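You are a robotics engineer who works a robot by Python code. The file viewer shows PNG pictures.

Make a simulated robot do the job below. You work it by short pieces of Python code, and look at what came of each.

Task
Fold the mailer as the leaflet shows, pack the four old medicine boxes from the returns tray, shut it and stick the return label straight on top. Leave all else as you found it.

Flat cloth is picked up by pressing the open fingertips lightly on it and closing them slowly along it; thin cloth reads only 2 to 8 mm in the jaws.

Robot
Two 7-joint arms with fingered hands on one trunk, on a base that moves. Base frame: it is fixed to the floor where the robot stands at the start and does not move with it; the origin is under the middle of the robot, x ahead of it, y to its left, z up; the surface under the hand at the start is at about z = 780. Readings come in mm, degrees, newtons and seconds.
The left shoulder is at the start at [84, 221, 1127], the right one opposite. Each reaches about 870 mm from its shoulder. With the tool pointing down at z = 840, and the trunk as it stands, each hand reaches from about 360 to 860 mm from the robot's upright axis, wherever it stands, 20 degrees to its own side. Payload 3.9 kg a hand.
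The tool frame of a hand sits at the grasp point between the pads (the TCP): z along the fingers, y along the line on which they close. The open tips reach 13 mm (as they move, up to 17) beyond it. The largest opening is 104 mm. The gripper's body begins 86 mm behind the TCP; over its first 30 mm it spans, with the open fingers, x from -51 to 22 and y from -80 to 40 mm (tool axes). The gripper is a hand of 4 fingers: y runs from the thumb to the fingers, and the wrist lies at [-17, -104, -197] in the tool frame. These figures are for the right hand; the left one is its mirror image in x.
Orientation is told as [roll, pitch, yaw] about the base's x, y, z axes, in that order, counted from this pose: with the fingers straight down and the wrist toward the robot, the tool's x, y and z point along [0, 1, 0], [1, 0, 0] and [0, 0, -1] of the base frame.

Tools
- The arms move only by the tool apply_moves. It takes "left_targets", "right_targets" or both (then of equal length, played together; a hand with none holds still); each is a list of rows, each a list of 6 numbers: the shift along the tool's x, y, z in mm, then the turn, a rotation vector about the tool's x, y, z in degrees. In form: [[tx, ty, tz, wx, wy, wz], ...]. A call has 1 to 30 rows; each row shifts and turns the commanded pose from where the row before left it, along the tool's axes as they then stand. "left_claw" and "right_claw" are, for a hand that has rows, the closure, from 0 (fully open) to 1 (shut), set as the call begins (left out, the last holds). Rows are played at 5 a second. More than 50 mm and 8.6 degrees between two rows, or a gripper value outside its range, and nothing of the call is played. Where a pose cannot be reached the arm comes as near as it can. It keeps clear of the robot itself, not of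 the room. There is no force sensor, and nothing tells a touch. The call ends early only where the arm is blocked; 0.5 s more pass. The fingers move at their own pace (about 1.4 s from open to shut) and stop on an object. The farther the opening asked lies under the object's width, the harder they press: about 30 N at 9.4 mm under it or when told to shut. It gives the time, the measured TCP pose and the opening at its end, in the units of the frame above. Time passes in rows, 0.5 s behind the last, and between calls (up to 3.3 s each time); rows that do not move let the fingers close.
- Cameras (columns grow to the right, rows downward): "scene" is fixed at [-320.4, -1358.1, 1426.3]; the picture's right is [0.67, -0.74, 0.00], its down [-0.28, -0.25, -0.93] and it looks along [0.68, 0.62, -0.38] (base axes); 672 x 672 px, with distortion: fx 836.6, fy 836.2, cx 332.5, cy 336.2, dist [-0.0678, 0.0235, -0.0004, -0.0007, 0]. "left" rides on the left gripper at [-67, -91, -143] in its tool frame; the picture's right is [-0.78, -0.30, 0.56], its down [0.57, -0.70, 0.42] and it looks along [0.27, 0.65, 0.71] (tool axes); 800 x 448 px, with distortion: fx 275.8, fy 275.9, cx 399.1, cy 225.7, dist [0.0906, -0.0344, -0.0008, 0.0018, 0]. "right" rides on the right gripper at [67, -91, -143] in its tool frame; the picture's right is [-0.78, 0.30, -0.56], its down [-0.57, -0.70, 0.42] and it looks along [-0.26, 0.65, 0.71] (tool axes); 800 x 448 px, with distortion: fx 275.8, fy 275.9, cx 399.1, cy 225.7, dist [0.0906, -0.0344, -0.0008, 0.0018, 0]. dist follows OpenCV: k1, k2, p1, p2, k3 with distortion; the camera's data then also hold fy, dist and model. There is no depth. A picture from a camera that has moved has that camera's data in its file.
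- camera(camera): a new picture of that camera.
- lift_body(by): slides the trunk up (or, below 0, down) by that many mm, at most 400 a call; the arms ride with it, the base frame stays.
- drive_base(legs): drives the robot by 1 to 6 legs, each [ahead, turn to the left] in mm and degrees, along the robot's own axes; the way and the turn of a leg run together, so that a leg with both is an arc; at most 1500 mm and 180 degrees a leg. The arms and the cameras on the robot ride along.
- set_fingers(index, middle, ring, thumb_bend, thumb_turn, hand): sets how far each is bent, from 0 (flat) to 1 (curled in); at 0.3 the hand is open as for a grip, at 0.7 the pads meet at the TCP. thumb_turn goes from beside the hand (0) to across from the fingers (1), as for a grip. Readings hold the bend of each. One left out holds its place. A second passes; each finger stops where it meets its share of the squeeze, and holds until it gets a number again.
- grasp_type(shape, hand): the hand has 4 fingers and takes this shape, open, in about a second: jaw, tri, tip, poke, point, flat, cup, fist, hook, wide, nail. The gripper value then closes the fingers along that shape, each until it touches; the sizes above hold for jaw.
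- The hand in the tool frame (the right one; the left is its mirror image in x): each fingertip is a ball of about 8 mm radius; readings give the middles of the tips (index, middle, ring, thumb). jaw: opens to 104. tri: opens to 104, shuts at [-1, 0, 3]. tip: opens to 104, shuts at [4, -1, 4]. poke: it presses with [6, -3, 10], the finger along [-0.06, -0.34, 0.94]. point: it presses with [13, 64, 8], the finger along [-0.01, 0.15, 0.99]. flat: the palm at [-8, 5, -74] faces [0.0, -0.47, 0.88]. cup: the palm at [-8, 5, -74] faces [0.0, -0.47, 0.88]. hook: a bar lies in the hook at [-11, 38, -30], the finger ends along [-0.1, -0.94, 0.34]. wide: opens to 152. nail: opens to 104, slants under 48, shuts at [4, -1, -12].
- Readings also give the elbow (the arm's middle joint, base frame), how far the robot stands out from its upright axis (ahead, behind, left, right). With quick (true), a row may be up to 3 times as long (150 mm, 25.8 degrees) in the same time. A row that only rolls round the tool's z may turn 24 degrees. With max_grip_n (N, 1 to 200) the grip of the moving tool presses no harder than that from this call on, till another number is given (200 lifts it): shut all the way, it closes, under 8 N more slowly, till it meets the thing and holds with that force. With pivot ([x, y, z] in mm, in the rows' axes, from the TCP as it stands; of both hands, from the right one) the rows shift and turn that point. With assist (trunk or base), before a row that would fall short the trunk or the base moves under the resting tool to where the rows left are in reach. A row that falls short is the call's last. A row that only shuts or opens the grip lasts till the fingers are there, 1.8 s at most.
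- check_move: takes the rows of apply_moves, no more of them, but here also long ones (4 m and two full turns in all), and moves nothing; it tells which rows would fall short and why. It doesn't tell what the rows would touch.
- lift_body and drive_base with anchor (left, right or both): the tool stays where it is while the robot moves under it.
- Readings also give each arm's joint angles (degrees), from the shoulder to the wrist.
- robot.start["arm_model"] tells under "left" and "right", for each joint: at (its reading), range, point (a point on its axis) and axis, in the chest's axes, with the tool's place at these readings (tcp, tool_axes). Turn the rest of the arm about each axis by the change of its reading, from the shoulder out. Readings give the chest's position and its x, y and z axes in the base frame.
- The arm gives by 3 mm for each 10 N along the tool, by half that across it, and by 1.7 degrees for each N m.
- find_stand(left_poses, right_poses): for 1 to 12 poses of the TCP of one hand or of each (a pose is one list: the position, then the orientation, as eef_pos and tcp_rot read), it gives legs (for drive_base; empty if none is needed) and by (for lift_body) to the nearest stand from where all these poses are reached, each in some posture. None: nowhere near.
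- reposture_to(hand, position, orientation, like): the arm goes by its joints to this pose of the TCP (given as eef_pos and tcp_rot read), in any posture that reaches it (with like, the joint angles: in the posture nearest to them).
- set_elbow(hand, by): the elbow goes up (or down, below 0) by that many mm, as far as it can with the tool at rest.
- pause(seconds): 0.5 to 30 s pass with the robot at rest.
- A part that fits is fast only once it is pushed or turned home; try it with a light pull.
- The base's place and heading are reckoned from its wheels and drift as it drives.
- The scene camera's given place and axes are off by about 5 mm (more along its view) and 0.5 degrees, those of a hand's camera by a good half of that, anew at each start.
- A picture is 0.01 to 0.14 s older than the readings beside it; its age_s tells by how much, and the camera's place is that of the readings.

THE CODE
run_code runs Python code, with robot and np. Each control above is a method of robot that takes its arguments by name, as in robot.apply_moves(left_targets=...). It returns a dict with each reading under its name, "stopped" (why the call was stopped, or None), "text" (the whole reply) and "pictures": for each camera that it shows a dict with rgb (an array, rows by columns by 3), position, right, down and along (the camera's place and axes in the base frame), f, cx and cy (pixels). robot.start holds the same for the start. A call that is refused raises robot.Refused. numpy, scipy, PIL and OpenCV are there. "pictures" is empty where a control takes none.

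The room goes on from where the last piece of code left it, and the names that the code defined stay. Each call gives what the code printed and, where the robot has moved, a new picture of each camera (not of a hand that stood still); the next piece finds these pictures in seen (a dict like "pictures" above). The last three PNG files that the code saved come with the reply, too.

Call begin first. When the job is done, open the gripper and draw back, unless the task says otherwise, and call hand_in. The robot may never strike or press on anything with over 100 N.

Request:
begin()

```text
The code runs in /workdir/runs/start0.
time: 0.0
left_eef_pos: [568.5, 192.0, 1045.8]
left_tcp_rot: [0.1, 0.1, 0.0]
left_gripper_width: 103.8
left_shape: jaw
left_bend: [0.3, 0.3, 0.3, 0.3, 0.98]
left_fingertips: [[-12.2, 58.2, 3.1], [11.6, 60.1, 3.9], [35.2, 59.9, 0.3], [-0.3, -60.8, 0.9]]
left_joint angles: [42.1, 30.9, -11.4, 120.2, 30.7, -115.0, 36.5]
left_elbow: [295.5, 339.6, 967.5]
right_eef_pos: [467.9, -190.7, 1025.4]
right_tcp_rot: [0.0, 0.1, 0.0]
right_gripper_width: 103.7
right_shape: jaw
right_bend: [0.3, 0.3, 0.3, 0.3, 0.98]
right_fingertips: [[11.2, 59.2, 2.9], [-11.4, 60.2, 3.4], [-35.3, 59.4, 0.5], [-0.5, -59.8, 0.3]]
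right_joint angles: [30.1, 46.3, -11.7, 143.6, 44.2, -115.1, 53.2]
right_elbow: [235.3, -413.4, 967.7]
trunk travel left (down, up): [-575.0, 365.0]
robot x, y, heading: [-2.1, 0.4, 0.1]
stands out: [646.0, 235.0, 410.0, 488.0]
chest position: [0.2, -0.2, 1123.0]
chest axes: [[1.0, 0.0, -0.0002], [0.0, 1.0, 0.0], [0.0002, 0.0, 1.0]]
at 0 s; pictures: scene, right, left
```

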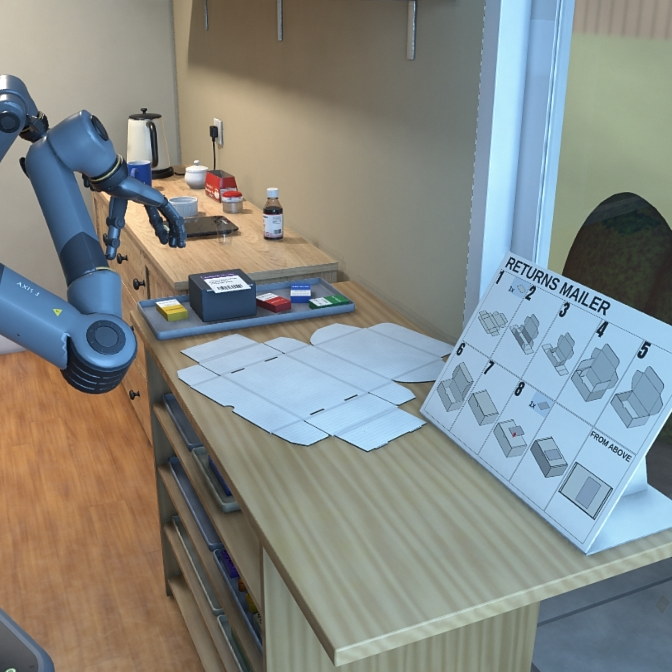

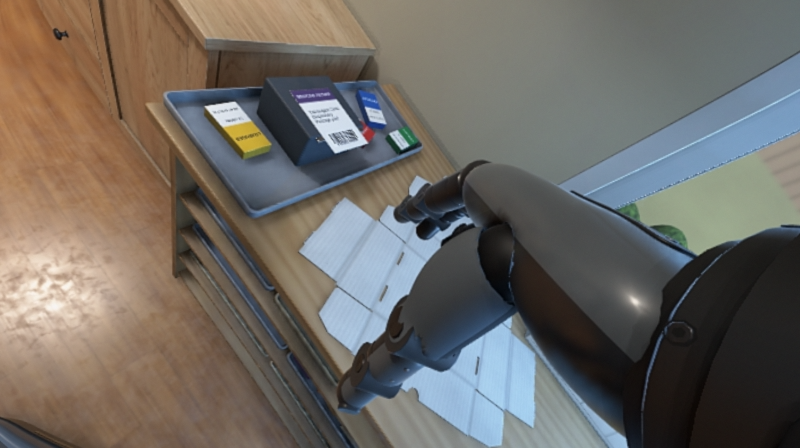

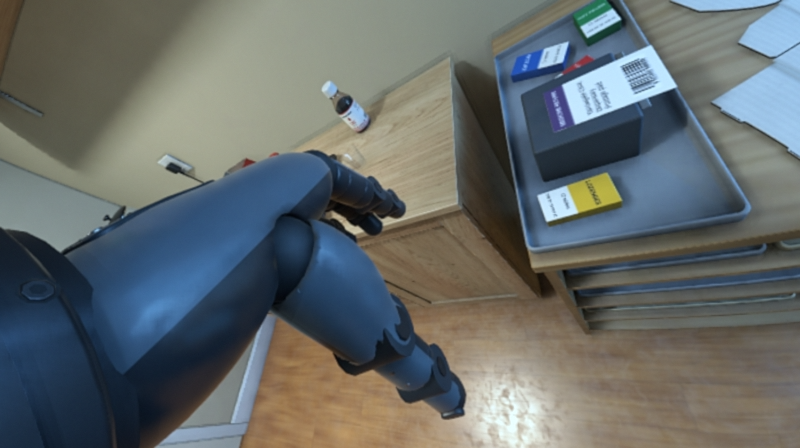

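```python
from PIL import Image
import cv2, json
print(robot.start.keys())
P=robot.start['pictures']
for k,v in P.items():
    print(k,{a:(b if a!='rgb' else b.shape) for a,b in v.items()})
im=Image.fromarray(P['scene']['rgb'])
im.crop((410,240,672,560)).resize((1048,1280),Image.LANCZOS).save('leaf.png')
im.crop((130,250,470,470)).resize((1360,880),Image.LANCZOS).save('mailer.png')
print(robot.start['arm_model'])
print(robot.start['text'])
```

```text
dict_keys(['stopped', 'text', 'time', 'left_eef_pos', 'left_tcp_rot', 'left_gripper_width', 'left_shape', 'left_bend', 'left_fingertips', 'left_joint angles', 'left_elbow', 'right_eef_pos', 'right_tcp_rot', 'right_gripper_width', 'right_shape', 'right_bend', 'right_fingertips', 'right_joint angles', 'right_elbow', 'trunk travel left (down, up)', 'robot x, y, heading', 'stands out', 'chest position', 'chest axes', 'pictures', 'arm_model'])
scene {'position': array([ -320.4, -1358.1,  1426.3]), 'right': array([ 0.6739, -0.7389,  0.    ]), 'down': array([-0.2795, -0.2549, -0.9257]), 'along': array([ 0.684 ,  0.6238, -0.3782]), 'f': 836.6, 'cx': 332.5, 'cy': 336.2, 'fy': 836.2, 'dist': array([-0.0678,  0.0235, -0.0004, -0.0007,  0.    ]), 'model': 'radial', 'age_s': 0.075, 'rgb': (672, 672, 3)}
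right {'position': array([ 376.9, -125.1, 1166.7]), 'right': array([ 0.2956, -0.7768,  0.5562]), 'down': array([-0.7026, -0.5712, -0.4245]), 'along': array([ 0.6474, -0.2653, -0.7145]), 'f': 275.8, 'cx': 399.1, 'cy': 225.7, 'fy': 275.9, 'dist': array([ 0.0906, -0.0344, -0.0008,  0.0018,  0.    ]), 'model': 'radial', 'age_s': 0.02, 'rgb': (448, 800, 3)}
left {'position': array([ 477. ,  125.9, 1190.5]), 'right': array([-0.2948, -0.7757, -0.558 ]), 'down': array([-0.701 ,  0.5724, -0.4254]), 'along': array([ 0.6494,  0.2658, -0.7125]), 'f': 275.8, 'cx': 399.1, 'cy': 225.7, 'fy': 275.9, 'dist': array([ 0.0906, -0.0344, -0.0008,  0.0018,  0.    ]), 'model': 'radial', 'age_s': 0.034, 'rgb': (448, 800, 3)}
{'left': {'at': [42.15, 30.92, -11.43, 120.18, 30.74, -114.99, 36.5], 'range': [[-66.0, 170.0], [-23.0, 147.0], [-147.0, 147.0], [2.0, 144.0], [-164.0, 164.0], [-115.0, 115.0], [-172.0, 172.0]], 'point': [[69.8, 153.6, 0.1], [83.6, 221.5, 5.2], [140.1, 259.6, -48.4], [294.7, 337.7, -157.5], [358.6, 284.7, -80.7], [463.7, 209.2, 121.2], [496.9, 209.2, 77.3]], 'axis': [[0.0001, -0.9553, -0.2955], [0.7413, -0.1983, 0.6412], [-0.6519, -0.4397, 0.6178], [0.0093, -0.8193, -0.5733], [-0.3276, 0.5391, -0.7759], [-0.4749, -0.8039, -0.3581], [-0.6019, -0.0001, 0.7986]], 'slides': [False, False, False, False, False, False, False], 'tcp': [568.2, 192.4, -75.3], 'tool_axes': [[-0.0001, 1.0, 0.0], [1.0, 0.0001, 0.0001], [0.0001, 0.0, -1.0]]}, 'right': {'at': [30.1, 46.28, -11.65, 143.62, 44.25, -115.05, 53.16], 'range': [[-66.0, 170.0], [-23.0, 147.0], [-147.0, 147.0], [2.0, 144.0], [-164.0, 164.0], [-115.0, 115.0], [-172.0, 172.0]], 'point': [[69.8, -153.5, 0.1], [80.1, -222.2, 2.7], [118.1, -281.9, -47.5], [233.6, -412.5, -154.5], [282.3, -338.7, -84.2], [363.1, -207.6, 99.6], [396.2, -207.6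, 55.7]], 'axis': [[-0.0001, -0.9553, 0.2955], [-0.865, -0.1482, -0.4793], [0.4384, -0.6879, -0.5785], [-0.0642, -0.666, 0.7432], [0.1789, 0.725, 0.6651], [0.6391, -0.5996, 0.4817], [0.6019, 0.0, -0.7986]], 'slides': [False, False, False, False, False, False, False], 'tcp': [467.6, -190.8, -96.9], 'tool_axes': [[-0.0001, 1.0, -0.0001], [1.0, 0.0001, 0.0001], [0.0001, -0.0001, -1.0]]}}
time: 0.0
left_eef_pos: [568.5, 192.0, 1045.8]
left_tcp_rot: [0.1, 0.1, 0.0]
left_gripper_width: 103.8
left_shape: jaw
left_bend: [0.3, 0.3, 0.3, 0.3, 0.98]
left_fingertips: [[-12.2, 58.2, 3.1], [11.6, 60.1, 3.9], [35.2, 59.9, 0.3], [-0.3, -60.8, 0.9]]
left_joint angles: [42.1, 30.9, -11.4, 120.2, 30.7, -115.0, 36.5]
left_elbow: [295.5, 339.6, 967.5]
right_eef_pos: [467.9, -190.7, 1025.4]
right_tcp_rot: [0.0, 0.1, 0.0]
right_gripper_width: 103.7
right_shape: jaw
right_bend: [0.3, 0.3, 0.3, 0.3, 0.98]
right_fingertips: [[11.2, 59.2, 2.9], [-11.4, 60.2, 3.4], [-35.3, 59.4, 0.5], [-0.5, -59.8, 0.3]]
right_joint angles: [30.1, 46.3, -11.7, 143.6, 44.2, -115.1, 53.2]
right_elbow: [235.3, -413.4, 967.7]
trunk travel left (down, up): [-575.0, 365.0]
robot x, y, heading: [-2.1, 0.4, 0.1]
stands out: [646.0, 235.0, 410.0, 488.0]
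chest position: [0.2, -0.2, 1123.0]
chest axes: [[1.0, 0.0, -0.0002], [0.0, 1.0, 0.0], [0.0002, 0.0, 1.0]]
at 0 s; pictures: leaf.png, mailer.png
```

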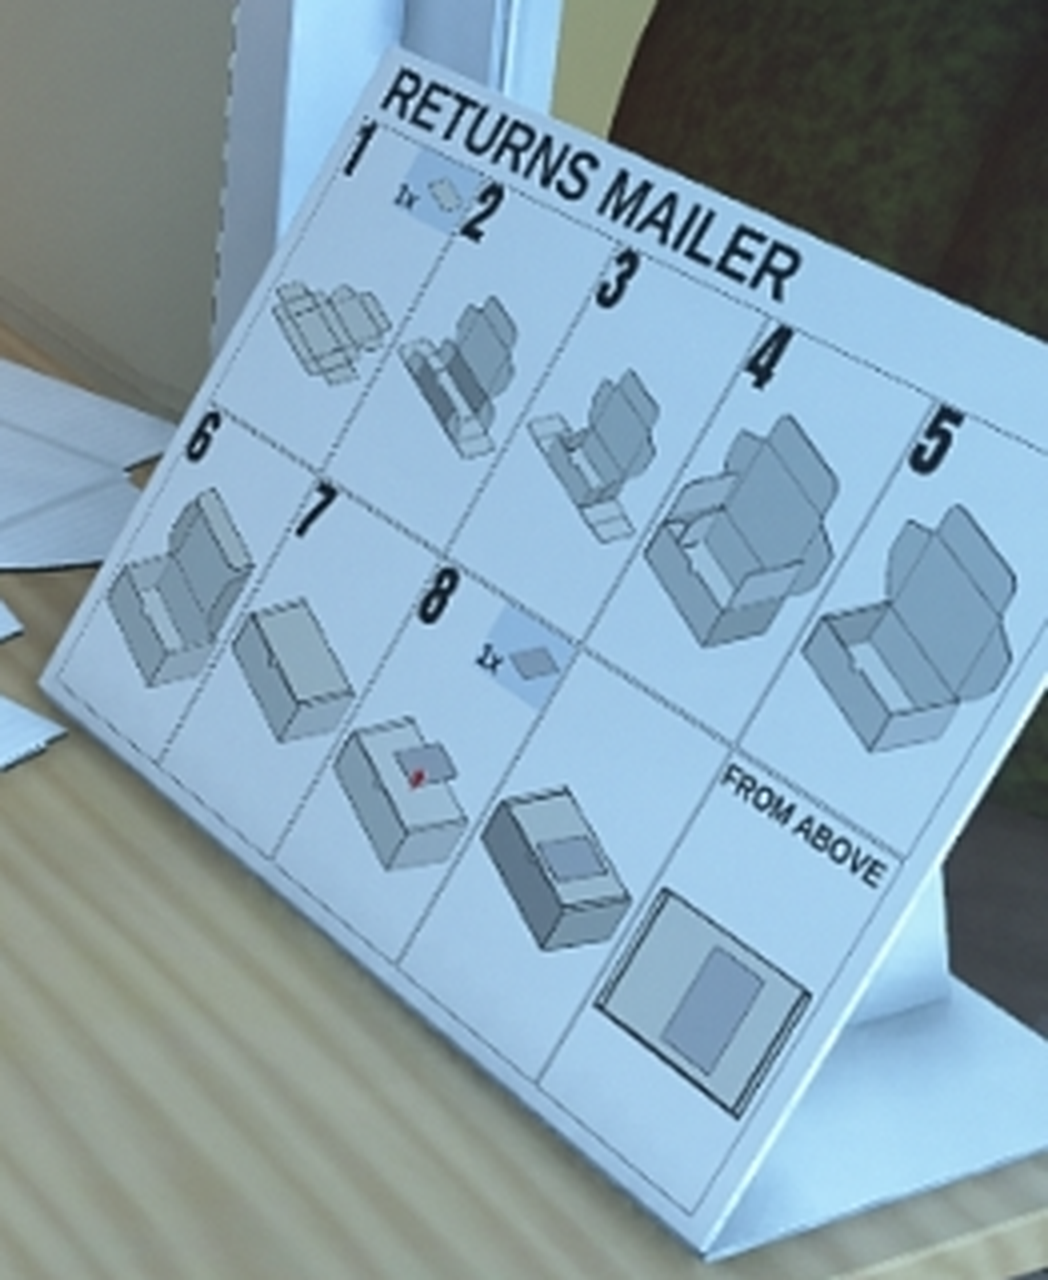

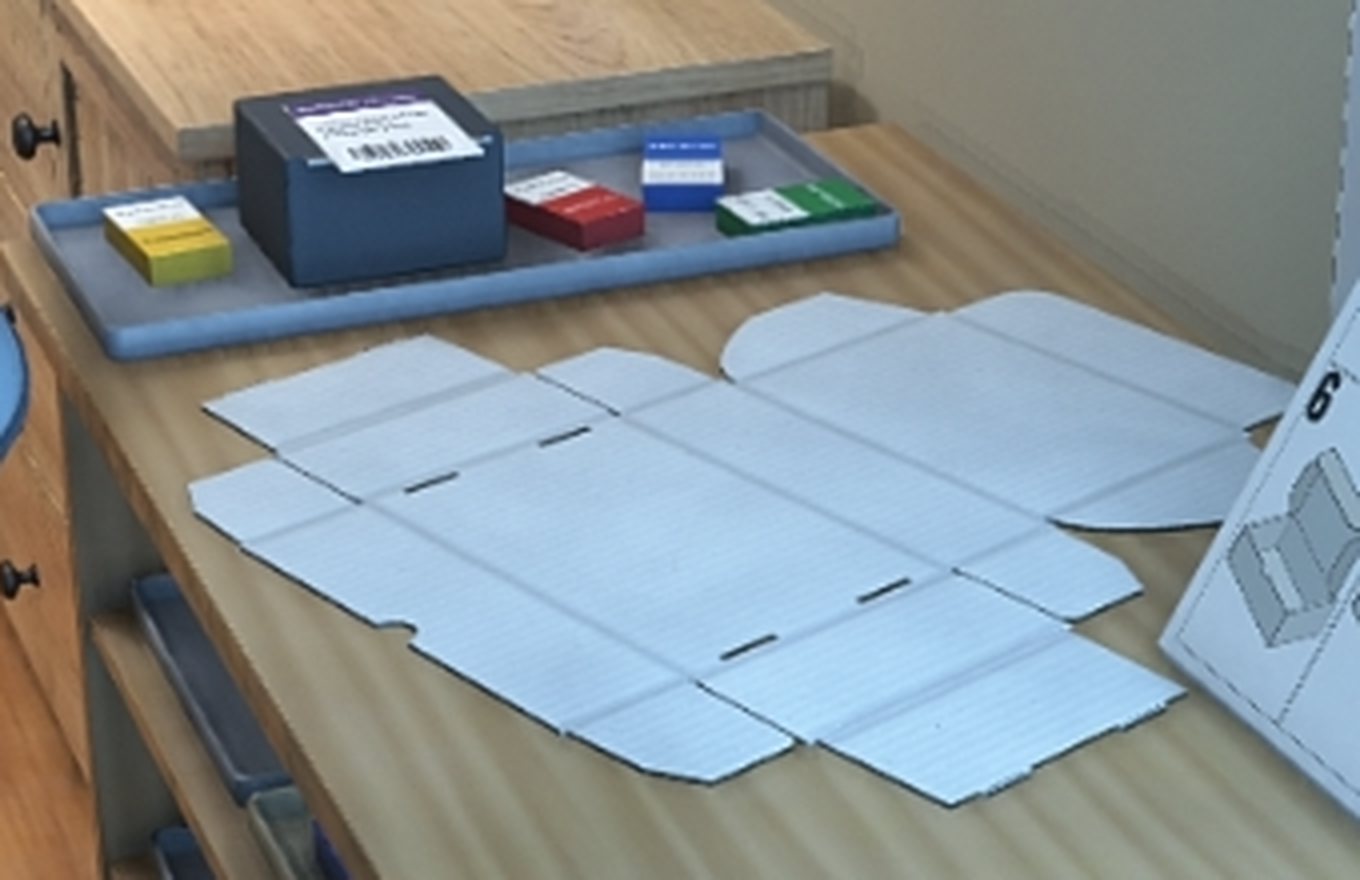

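```python
from PIL import Image, ImageDraw
from scipy.spatial.transform import Rotation as Rot
np.set_printoptions(precision=1,suppress=True,linewidth=150)
def camK(c):
    return np.array([[c['f'],0,c['cx']],[0,c.get('fy',c['f']),c['cy']],[0,0,1.]]), np.array(c['dist'],float)
def camR(c):
    R=np.array([c['right'],c['down'],c['along']],float)
    u,s,vt=np.linalg.svd(R); return u@vt
def proj(c,P):
    P=np.asarray(P,float); sh=P.shape[:-1]
    Q=(P.reshape(-1,3)-c['position'])@camR(c).T
    K,d=camK(c)
    z=np.where(Q[:,2]>1e-3,Q[:,2],np.nan)
    x=Q[:,0]/z; y=Q[:,1]/z; r2=x*x+y*y
    bad=r2>(3.3 if c['f']<400 else 1.0)
    rad=1+d[0]*r2+d[1]*r2**2+d[4]*r2**3
    xd=x*rad+2*d[2]*x*y+d[3]*(r2+2*x*x); yd=y*rad+d[2]*(r2+2*y*y)+2*d[3]*x*y
    uv=np.stack([K[0,0]*xd+K[0,2],K[1,1]*yd+K[1,2]],-1); uv[bad]=np.nan
    return uv.reshape(sh+(2,))
def ray(c,uv):
    K,d=camK(c)
    p=cv2.undistortPointsIter(np.array(uv,float).reshape(-1,1,2),K,d,None,None,(cv2.TERM_CRITERIA_COUNT|cv2.TERM_CRITERIA_EPS,100,1e-9)).reshape(-1,2)
    v=np.c_[p,np.ones(len(p))]@camR(c)
    return v/np.linalg.norm(v,axis=1,keepdims=True)
def onz(c,uv,z):
    v=ray(c,uv); t=(z-c['position'][2])/v[:,2]
    return c['position']+v*t[:,None]
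def tri(obs):
    A=np.zeros((3,3));b=np.zeros(3);L=[]
    for c,uv in obs:
        v=ray(c,uv)[0];M=np.eye(3)-np.outer(v,v);A+=M;b+=M@c['position'];L.append((M,c['position']))
    p=np.linalg.solve(A,b)
    return p,[round(float(np.linalg.norm(M@(p-o))),1) for M,o in L]
def topview(c,z,xr,yr,s=2,grid=50,name=None):
    # picture: up = +x, left = +y
    xs=np.arange(xr[1],xr[0],-1/s); ys=np.arange(yr[1],yr[0],-1/s)
    X,Y=np.meshgrid(xs,ys,indexing='ij')
    uv=proj(c,np.stack([X,Y,np.full_like(X,z)],-1)).astype(np.float32)
    uv=np.nan_to_num(uv,nan=-10)
    out=cv2.remap(c['rgb'],uv[...,0],uv[...,1],cv2.INTER_CUBIC)
    im=Image.fromarray(out); d=ImageDraw.Draw(im)
    if grid:
        for x in np.arange(np.ceil(xr[0]/grid)*grid,xr[1],grid):
            r=(xr[1]-x)*s; d.text((2,r-5),str(int(x)),fill=(255,0,0))
            for y in np.arange(np.ceil(yr[0]/grid)*grid,yr[1],grid):
                cc=(yr[1]-y)*s; d.line([(cc-3,r),(cc+3,r)],fill=(255,0,0)); d.line([(cc,r-3),(cc,r+3)],fill=(255,0,0))
        for y in np.arange(np.ceil(yr[0]/grid)*grid,yr[1],grid):
            d.text(((yr[1]-y)*s-10,2),str(int(y)),fill=(255,0,0))
    if name: im.save(name)
    return im
topview(P['scene'],780,(250,1050),(-950,250),s=1.2,name='top.png')
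topview(P['right'],780,(250,1050),(-950,250),s=1.2,name='top2.png')
```

```text
at 0 s; pictures: top.png, top2.png
```

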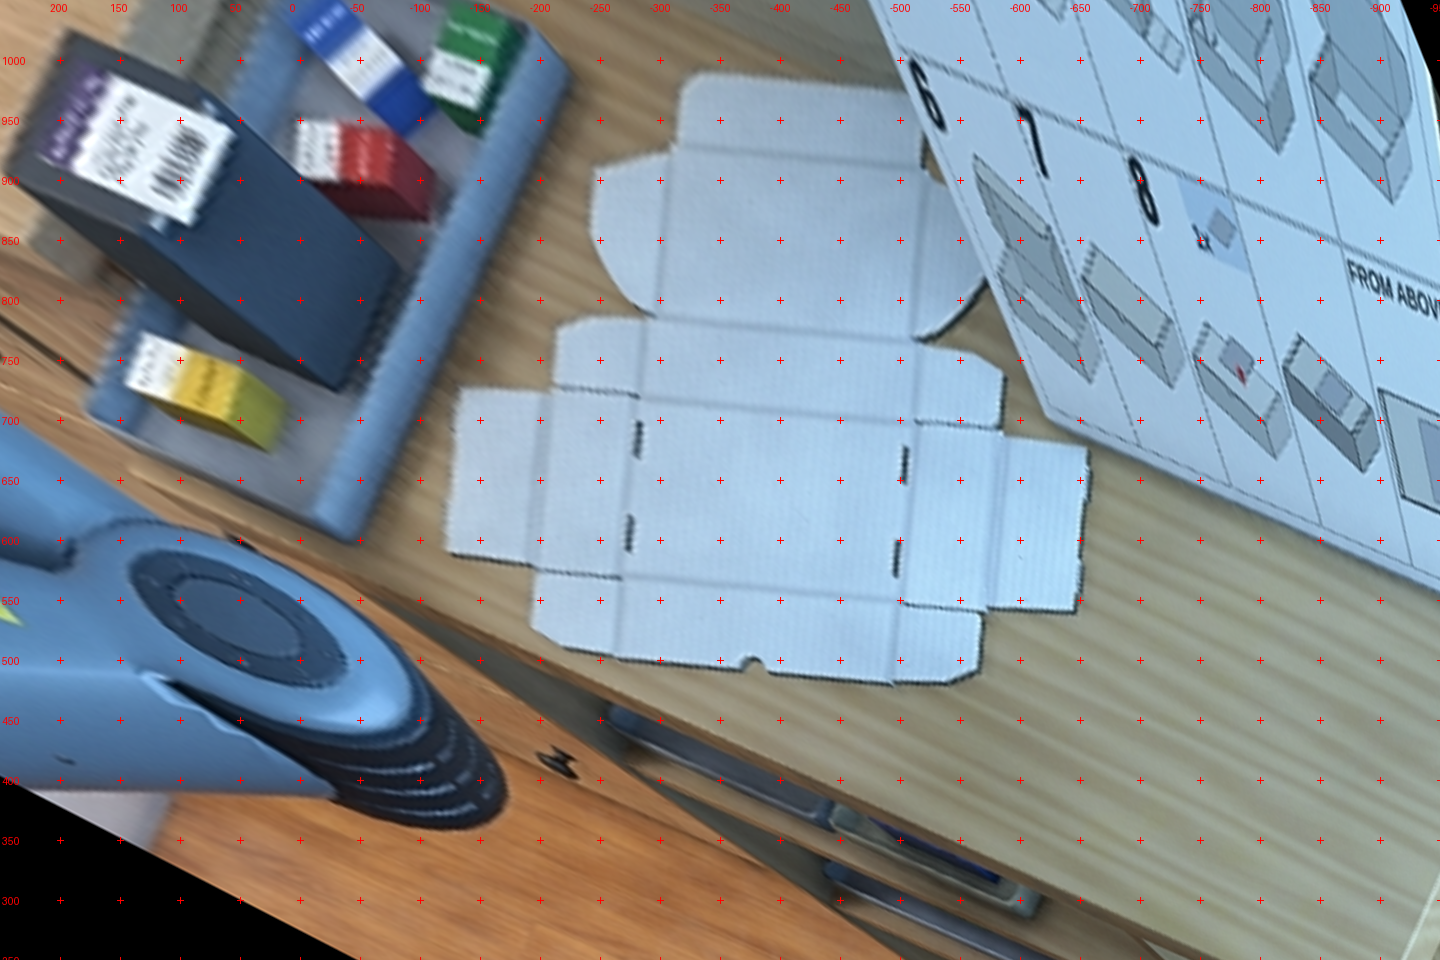

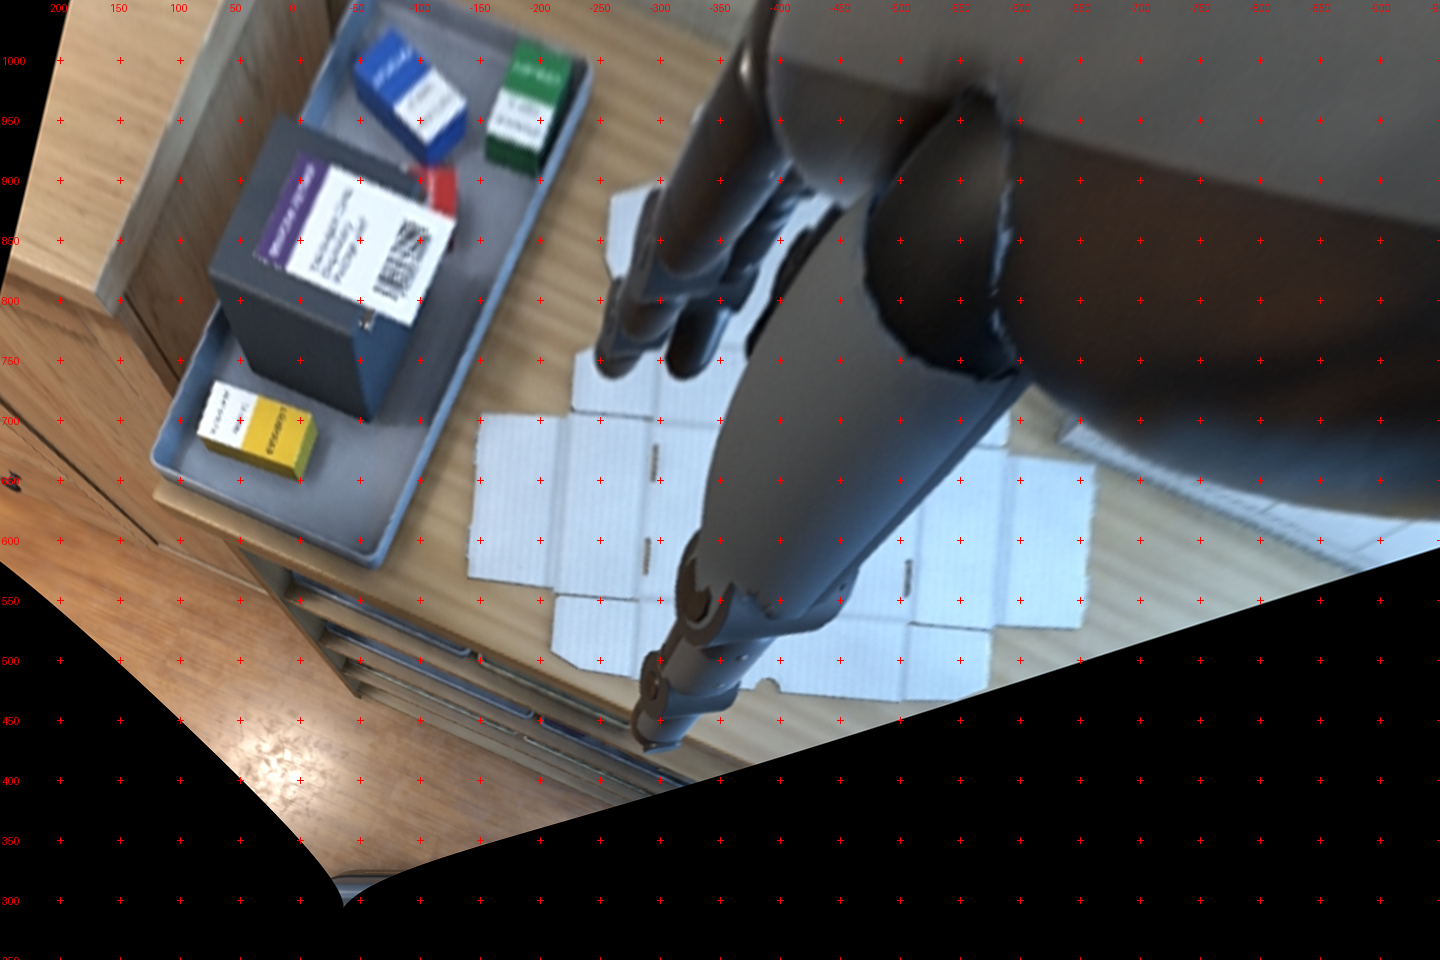

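```python
import time
im=Image.fromarray(P['right']['rgb']); im.crop((280,160,560,448)).resize((1120,1152),Image.LANCZOS).save('a.png')
def tv2xy(px,py,xr=(250,1050),yr=(-950,250),s=1.2,z=780): return np.array([xr[1]-py/s,yr[1]-px/s,z])
pairs=[((447,553),(468,577)),((458,388),(478,415)),((1077,612),(1081,628)),((1090,450),(1095,466)),((638,440),(655,463)),((630,533),(647,556)),((897,558),(908,578)),((753,657),(768,678))]
for a,b in pairs:
    print(tri([(P['scene'],proj(P['scene'],tv2xy(*a))),(P['right'],proj(P['right'],tv2xy(*b)))]))
print([m for m in dir(robot) if not m.startswith('_')])
```

```text
(array([ 569.7, -141.6,  788.9]), [4.9, 4.9])
(array([ 705.6, -149.8,  786.8]), [5.8, 5.8])
(array([ 529.8, -652.2,  782.6]), [4.3, 4.3])
(array([ 664.2, -663.5,  782.7]), [3.8, 3.8])
(array([ 665.4, -295.8,  786.2]), [4.9, 4.9])
(array([ 588.4, -289.2,  786.6]), [5.0, 5.0])
(array([ 570.9, -506.3,  784.7]), [4.7, 4.7])
(array([ 487.7, -388.9,  786.4]), [4.8, 4.8])
['Refused', 'start']
at 0 s; pictures: a.png
```

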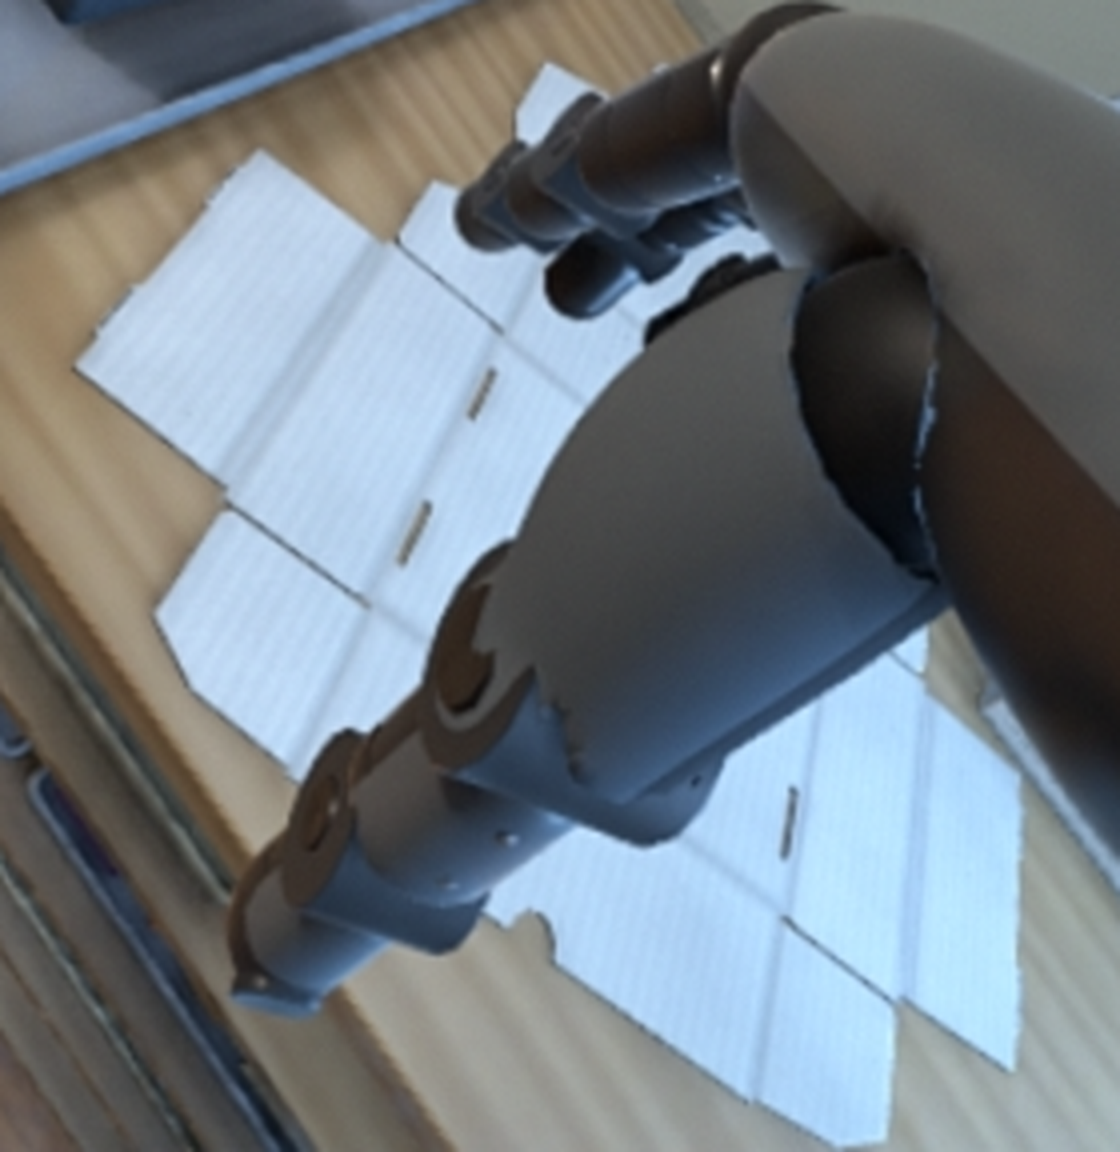

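```python
R0=np.array([[0,1,0],[1,0,0],[0,0,-1.]])
def rpy2R(r): return Rot.from_euler('xyz',r,degrees=True).as_matrix()@R0
def R2rpy(R): return Rot.from_matrix(R@R0.T).as_euler('xyz',degrees=True)
S=dict(robot.start); CMD={}; PICS=dict(P)
def meas(h): return np.array(S[h+'_eef_pos'],float), rpy2R(S[h+'_tcp_rot'])
def sync(h=None):
    for k in ([h] if h else ['left','right']): CMD[k]=meas(k)
sync()
def upd(r):
    for k,v in r.items():
        if k=='pictures':
            for a,b in v.items(): PICS[a]=b
        else: S[k]=v
    return r
def st(full=False):
    for h in ['left','right']:
        p,R=meas(h); e=p-CMD[h][0]; er=np.degrees((Rot.from_matrix(R@CMD[h][1].T)).as_rotvec())
        print(h,p,np.array(S[h+'_tcp_rot']),'err',e,er,'w',S.get(h+'_gripper_width'),S.get(h+'_shape'),S.get(h+'_bend'))
        if full: print('   joints',S[h+'_joint angles'],'elbow',S[h+'_elbow'],'tips',S[h+'_fingertips'])
    print('t',S['time'],'base',S['robot x, y, heading'],'chest',S['chest position'],'stopped',S['stopped'])
def interp(p0,R0_,p1,R1,n):
    rv=Rot.from_matrix(R0_.T@R1).as_rotvec()
    return [(p0+(p1-p0)*i/n, R0_@Rot.from_rotvec(rv*i/n).as_matrix()) for i in range(1,n+1)]
def nsteps(a,b,v,w):
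    ang=np.degrees(Rot.from_matrix(a[1].T@b[1]).magnitude())
    return max(1,int(np.ceil(max(np.linalg.norm(b[0]-a[0])/v,ang/w)-1e-6)))
def torows(cur,poses):
    rows=[];p,R=cur
    for q,Q in poses:
        rows.append([float(x) for x in np.r_[R.T@(q-p),np.degrees(Rot.from_matrix(R.T@Q).as_rotvec())]]); p,R=q,Q
    return rows
def play(L=None,R=None,**kw):
    n=max(len(L or []),len(R or []))
    tr={}
    if L: tr['left']=list(L)+[L[-1]]*(n-len(L))
    if R: tr['right']=list(R)+[R[-1]]*(n-len(R))
    for i in range(0,n,30):
        a={h+'_targets':torows(CMD[h],t[i:i+30]) for h,t in tr.items()}
        r=upd(robot.apply_moves(**a,**kw))
        for h,t in tr.items(): CMD[h]=t[i:i+30][-1]
        if r['stopped']:
            print('STOPPED',r['stopped']); 
            for h in tr: sync(h)
            return r
    return r
def pose(h,p=None,R=None,d=None):
    q,Q=CMD[h]
    if p is not None: q=np.array(p,float)
    if d is not None: q=q+np.array(d,float)
    if R is not None:
        R=np.array(R,float); Q=rpy2R(R) if R.shape==(3,) else R
    return q,Q
def go(L=None,R=None,v=30,w=7,**kw):
    # L,R: pose (p,Rm) or list of such waypoints
    W={}
    if L is not None: W['left']=L if isinstance(L,list) else [L]
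    if R is not None: W['right']=R if isinstance(R,list) else [R]
    m=max(len(x) for x in W.values()); T={h:[] for h in W}; cur={h:CMD[h] for h in W}
    for i in range(m):
        tg={h:W[h][min(i,len(W[h])-1)] for h in W}
        n=max(nsteps(cur[h],tg[h],v,w) for h in W)
        for h in W: T[h]+=interp(*cur[h],*tg[h],n); cur[h]=tg[h]
    return play(T.get('left'),T.get('right'),**kw)
def chk(h,poses):
    poses=poses if isinstance(poses,list) else [poses]
    return robot.check_move(**{h+'_targets':torows(CMD[h],poses)})['text']
def cam(n):
    upd(robot.camera(camera=n)); return PICS[n]
def zoom(c,box,k,name):
    Image.fromarray(c['rgb']).crop(box).resize((int((box[2]-box[0])*k),int((box[3]-box[1])*k)),Image.LANCZOS).save(name)
CAMT={'right':(np.array([67,-91,-143.]),np.array([[-0.78,0.30,-0.56],[-0.57,-0.70,0.42],[-0.26,0.65,0.71]])),}
for h in ['left','right']:
    p,R=meas(h); c=P[h]
    CAMT[h]=(R.T@(c['position']-p), camR(c)@R); print(h,CAMT[h][0]); print(np.round(CAMT[h][1],3).tolist())
for uv in [(421,411),(586,554),(510,252)]: print(onz(P['scene'],uv,783))
for uv in [(335,650),(672,530),(130,312),(350,281)]: print('table',onz(P['scene'],uv,781))
print(chk('right',pose('right',p=[500,-500,1050],R=[0,0,-30])))
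```

```text
left [ -65.8  -91.8 -144.7]
[[-0.777, -0.294, 0.557], [0.572, -0.7, 0.428], [0.265, 0.651, 0.712]]
right [  65.6  -91.2 -141.1]
[[-0.777, 0.295, -0.557], [-0.571, -0.702, 0.426], [-0.265, 0.649, 0.713]]
[[ 698.4 -629.   783. ]]
[[  524.3 -1016.7   783. ]]
[[1613.4 -246.   783. ]]
table [[ 193.1 -893.5  781. ]]
table [[  649.4 -1077.4   781. ]]
table [[650.  130.7 781. ]]
table [[1137.7  -85.9  781. ]]
every row is in reach
right fingertips at the last pose, as now bent (base frame): [[557.0, -519.0, 1047.0], [546.0, -540.0, 1046.0], [533.0, -560.0, 1050.0], [448.0, -470.0, 1049.0]]
at 0 s; pictures: scene
```

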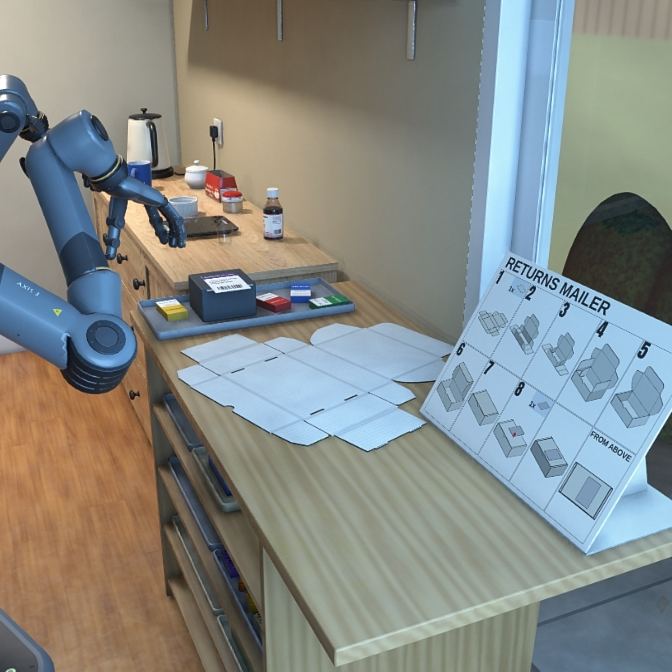

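```python
r=upd(robot.drive_base(legs=[[0,-24]])); sync(); st(True)
```

```text
left [ 598.1  -41.9 1046.2] [  0.   -0.1 -22.7] err [0. 0. 0.] [0. 0. 0.] w 103.8 jaw [0.3, 0.3, 0.3, 0.3, 0.98]
   joints [42.2, 30.9, -11.4, 120.1, 30.8, -115.0, 36.5] elbow [400.5, 196.7, 964.9] tips [[-12.2, 58.2, 3.1], [11.6, 60.1, 3.9], [35.2, 59.9, 0.3], [-0.3, -60.8, 0.9]]
right [ 357.2 -356.3 1024.5] [  0.    0.  -22.8] err [0. 0. 0.] [0. 0. 0.] w 103.7 jaw [0.3, 0.3, 0.3, 0.3, 0.98]
   joints [30.1, 46.2, -11.8, 143.6, 44.2, -115.1, 53.2] elbow [53.6, -471.5, 964.1] tips [[11.2, 59.2, 2.9], [-11.4, 60.2, 3.4], [-35.2, 60.2, -0.3], [-0.5, -59.8, 0.3]]
t 1.9 base [0.5, 0.1, -23.0] chest [0.1, -0.6, 1123.0] stopped None
at 2 s; pictures: scene, right, left
```

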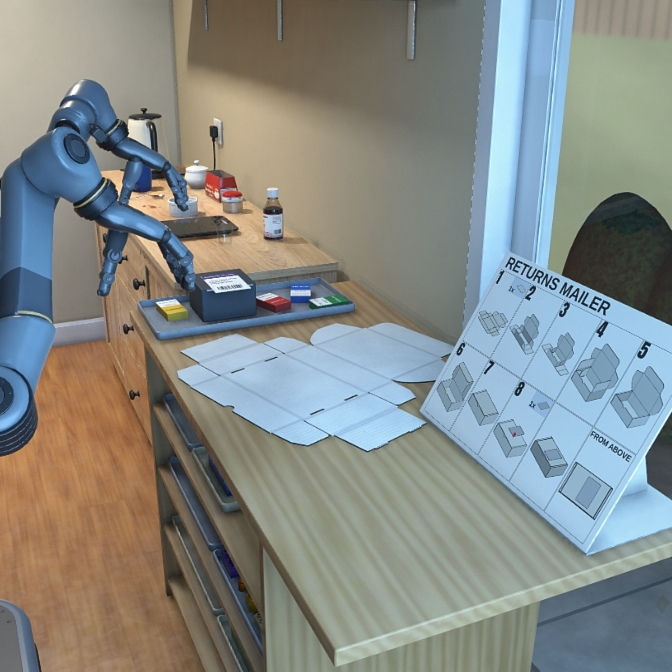

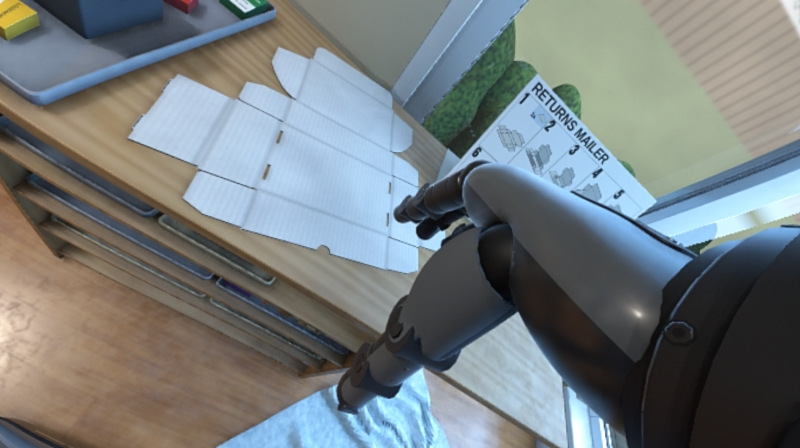

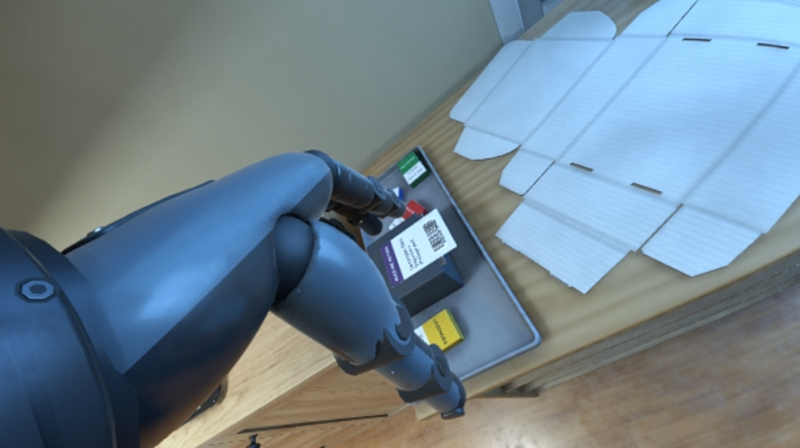

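```python
Wm=Rot.from_euler('z',24,degrees=True).as_matrix()   # base -> table frame
SCN={'dR':np.eye(3),'dp':np.zeros(3)}
def conv(c,name=None):
    c=dict(c)
    for k in ['position','right','down','along']: c[k]=Wm@np.array(c[k],float)
    if name=='scene':
        c['position']=c['position']+SCN['dp']
        for k in ['right','down','along']: c[k]=SCN['dR']@c[k]
    return c
def meas(h): return Wm@np.array(S[h+'_eef_pos'],float), Wm@rpy2R(S[h+'_tcp_rot'])
def upd(r):
    for k,v in r.items():
        if k=='pictures':
            for a,b in v.items(): PICS[a]=conv(b,a)
        else: S[k]=v
    return r
def grab():
    for a,b in seen.items(): PICS[a]=conv(b,a)
def tips(h):
    p,R=meas(h); return p+np.array(S[h+'_fingertips'])@R.T
def st(full=False):
    for h in ['left','right']:
        p,R=meas(h); e=p-CMD[h][0]; er=np.degrees((Rot.from_matrix(R@CMD[h][1].T)).as_rotvec())
        print(h,p,R2rpy(R),'err',e,er,'w',S.get(h+'_gripper_width'),S.get(h+'_shape'),S.get(h+'_bend'))
        if full: print('   joints',S[h+'_joint angles'],'elbow',Wm@np.array(S[h+'_elbow']),'\n   tips',np.round(tips(h),1).tolist())
    print('t',S['time'],'base',S['robot x, y, heading'],'chest',Wm@np.array(S['chest position']),'stopped',S['stopped'])
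grab(); sync(); st(True)
topview(PICS['right'],783,(500,1100),(-450,400),s=1.6,name='top.png')
topview(PICS['left'],783,(500,1100),(-450,400),s=1.6,name='top2.png')
topview(PICS['scene'],783,(500,1100),(-450,400),s=1.6,name='top3.png')
print(chk('right',pose('right',p=[760,-560,1000],R=[0,-20,-25])))
print(chk('right',pose('right',p=[740,-530,1000],R=[0,-20,-25])))
```

```text
left [ 563.4  205.  1046.2] [-0.  -0.1  1.3] err [0. 0. 0.] [0. 0. 0.] w 103.8 jaw [0.3, 0.3, 0.3, 0.3, 0.98]
   joints [42.2, 30.9, -11.4, 120.1, 30.8, -115.0, 36.5] elbow [285.9 342.6 964.9] 
   tips [[621.9, 194.1, 1043.2], [623.3, 218.0, 1042.4], [622.5, 241.5, 1046.0], [502.7, 203.3, 1045.2]]
right [ 471.2 -180.2 1024.5] [0.  0.  1.2] err [0. 0. 0.] [0. 0. 0.] w 103.7 jaw [0.3, 0.3, 0.3, 0.3, 0.98]
   joints [30.1, 46.2, -11.8, 143.6, 44.2, -115.1, 53.2] elbow [ 240.7 -408.9  964.1] 
   tips [[530.2, -167.8, 1021.6], [531.7, -190.3, 1021.1], [532.2, -214.1, 1024.8], [411.5, -182.0, 1024.2]]
t 1.9 base [0.5, 0.1, -23.0] chest [   0.3   -0.5 1123. ] stopped None
every row is in reach
right fingertips at the last pose, as now bent (base frame): [[513.0, -856.0, 1018.0], [496.0, -872.0, 1017.0], [477.0, -887.0, 1021.0], [430.0, -779.0, 979.0]]
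every row is in reach
right fingertips at the last pose, as now bent (base frame): [[507.0, -820.0, 1018.0], [490.0, -836.0, 1017.0], [471.0, -851.0, 1021.0], [424.0, -743.0, 979.0]]
at 2 s; pictures: scene, top.png, top2.png, top3.png
```

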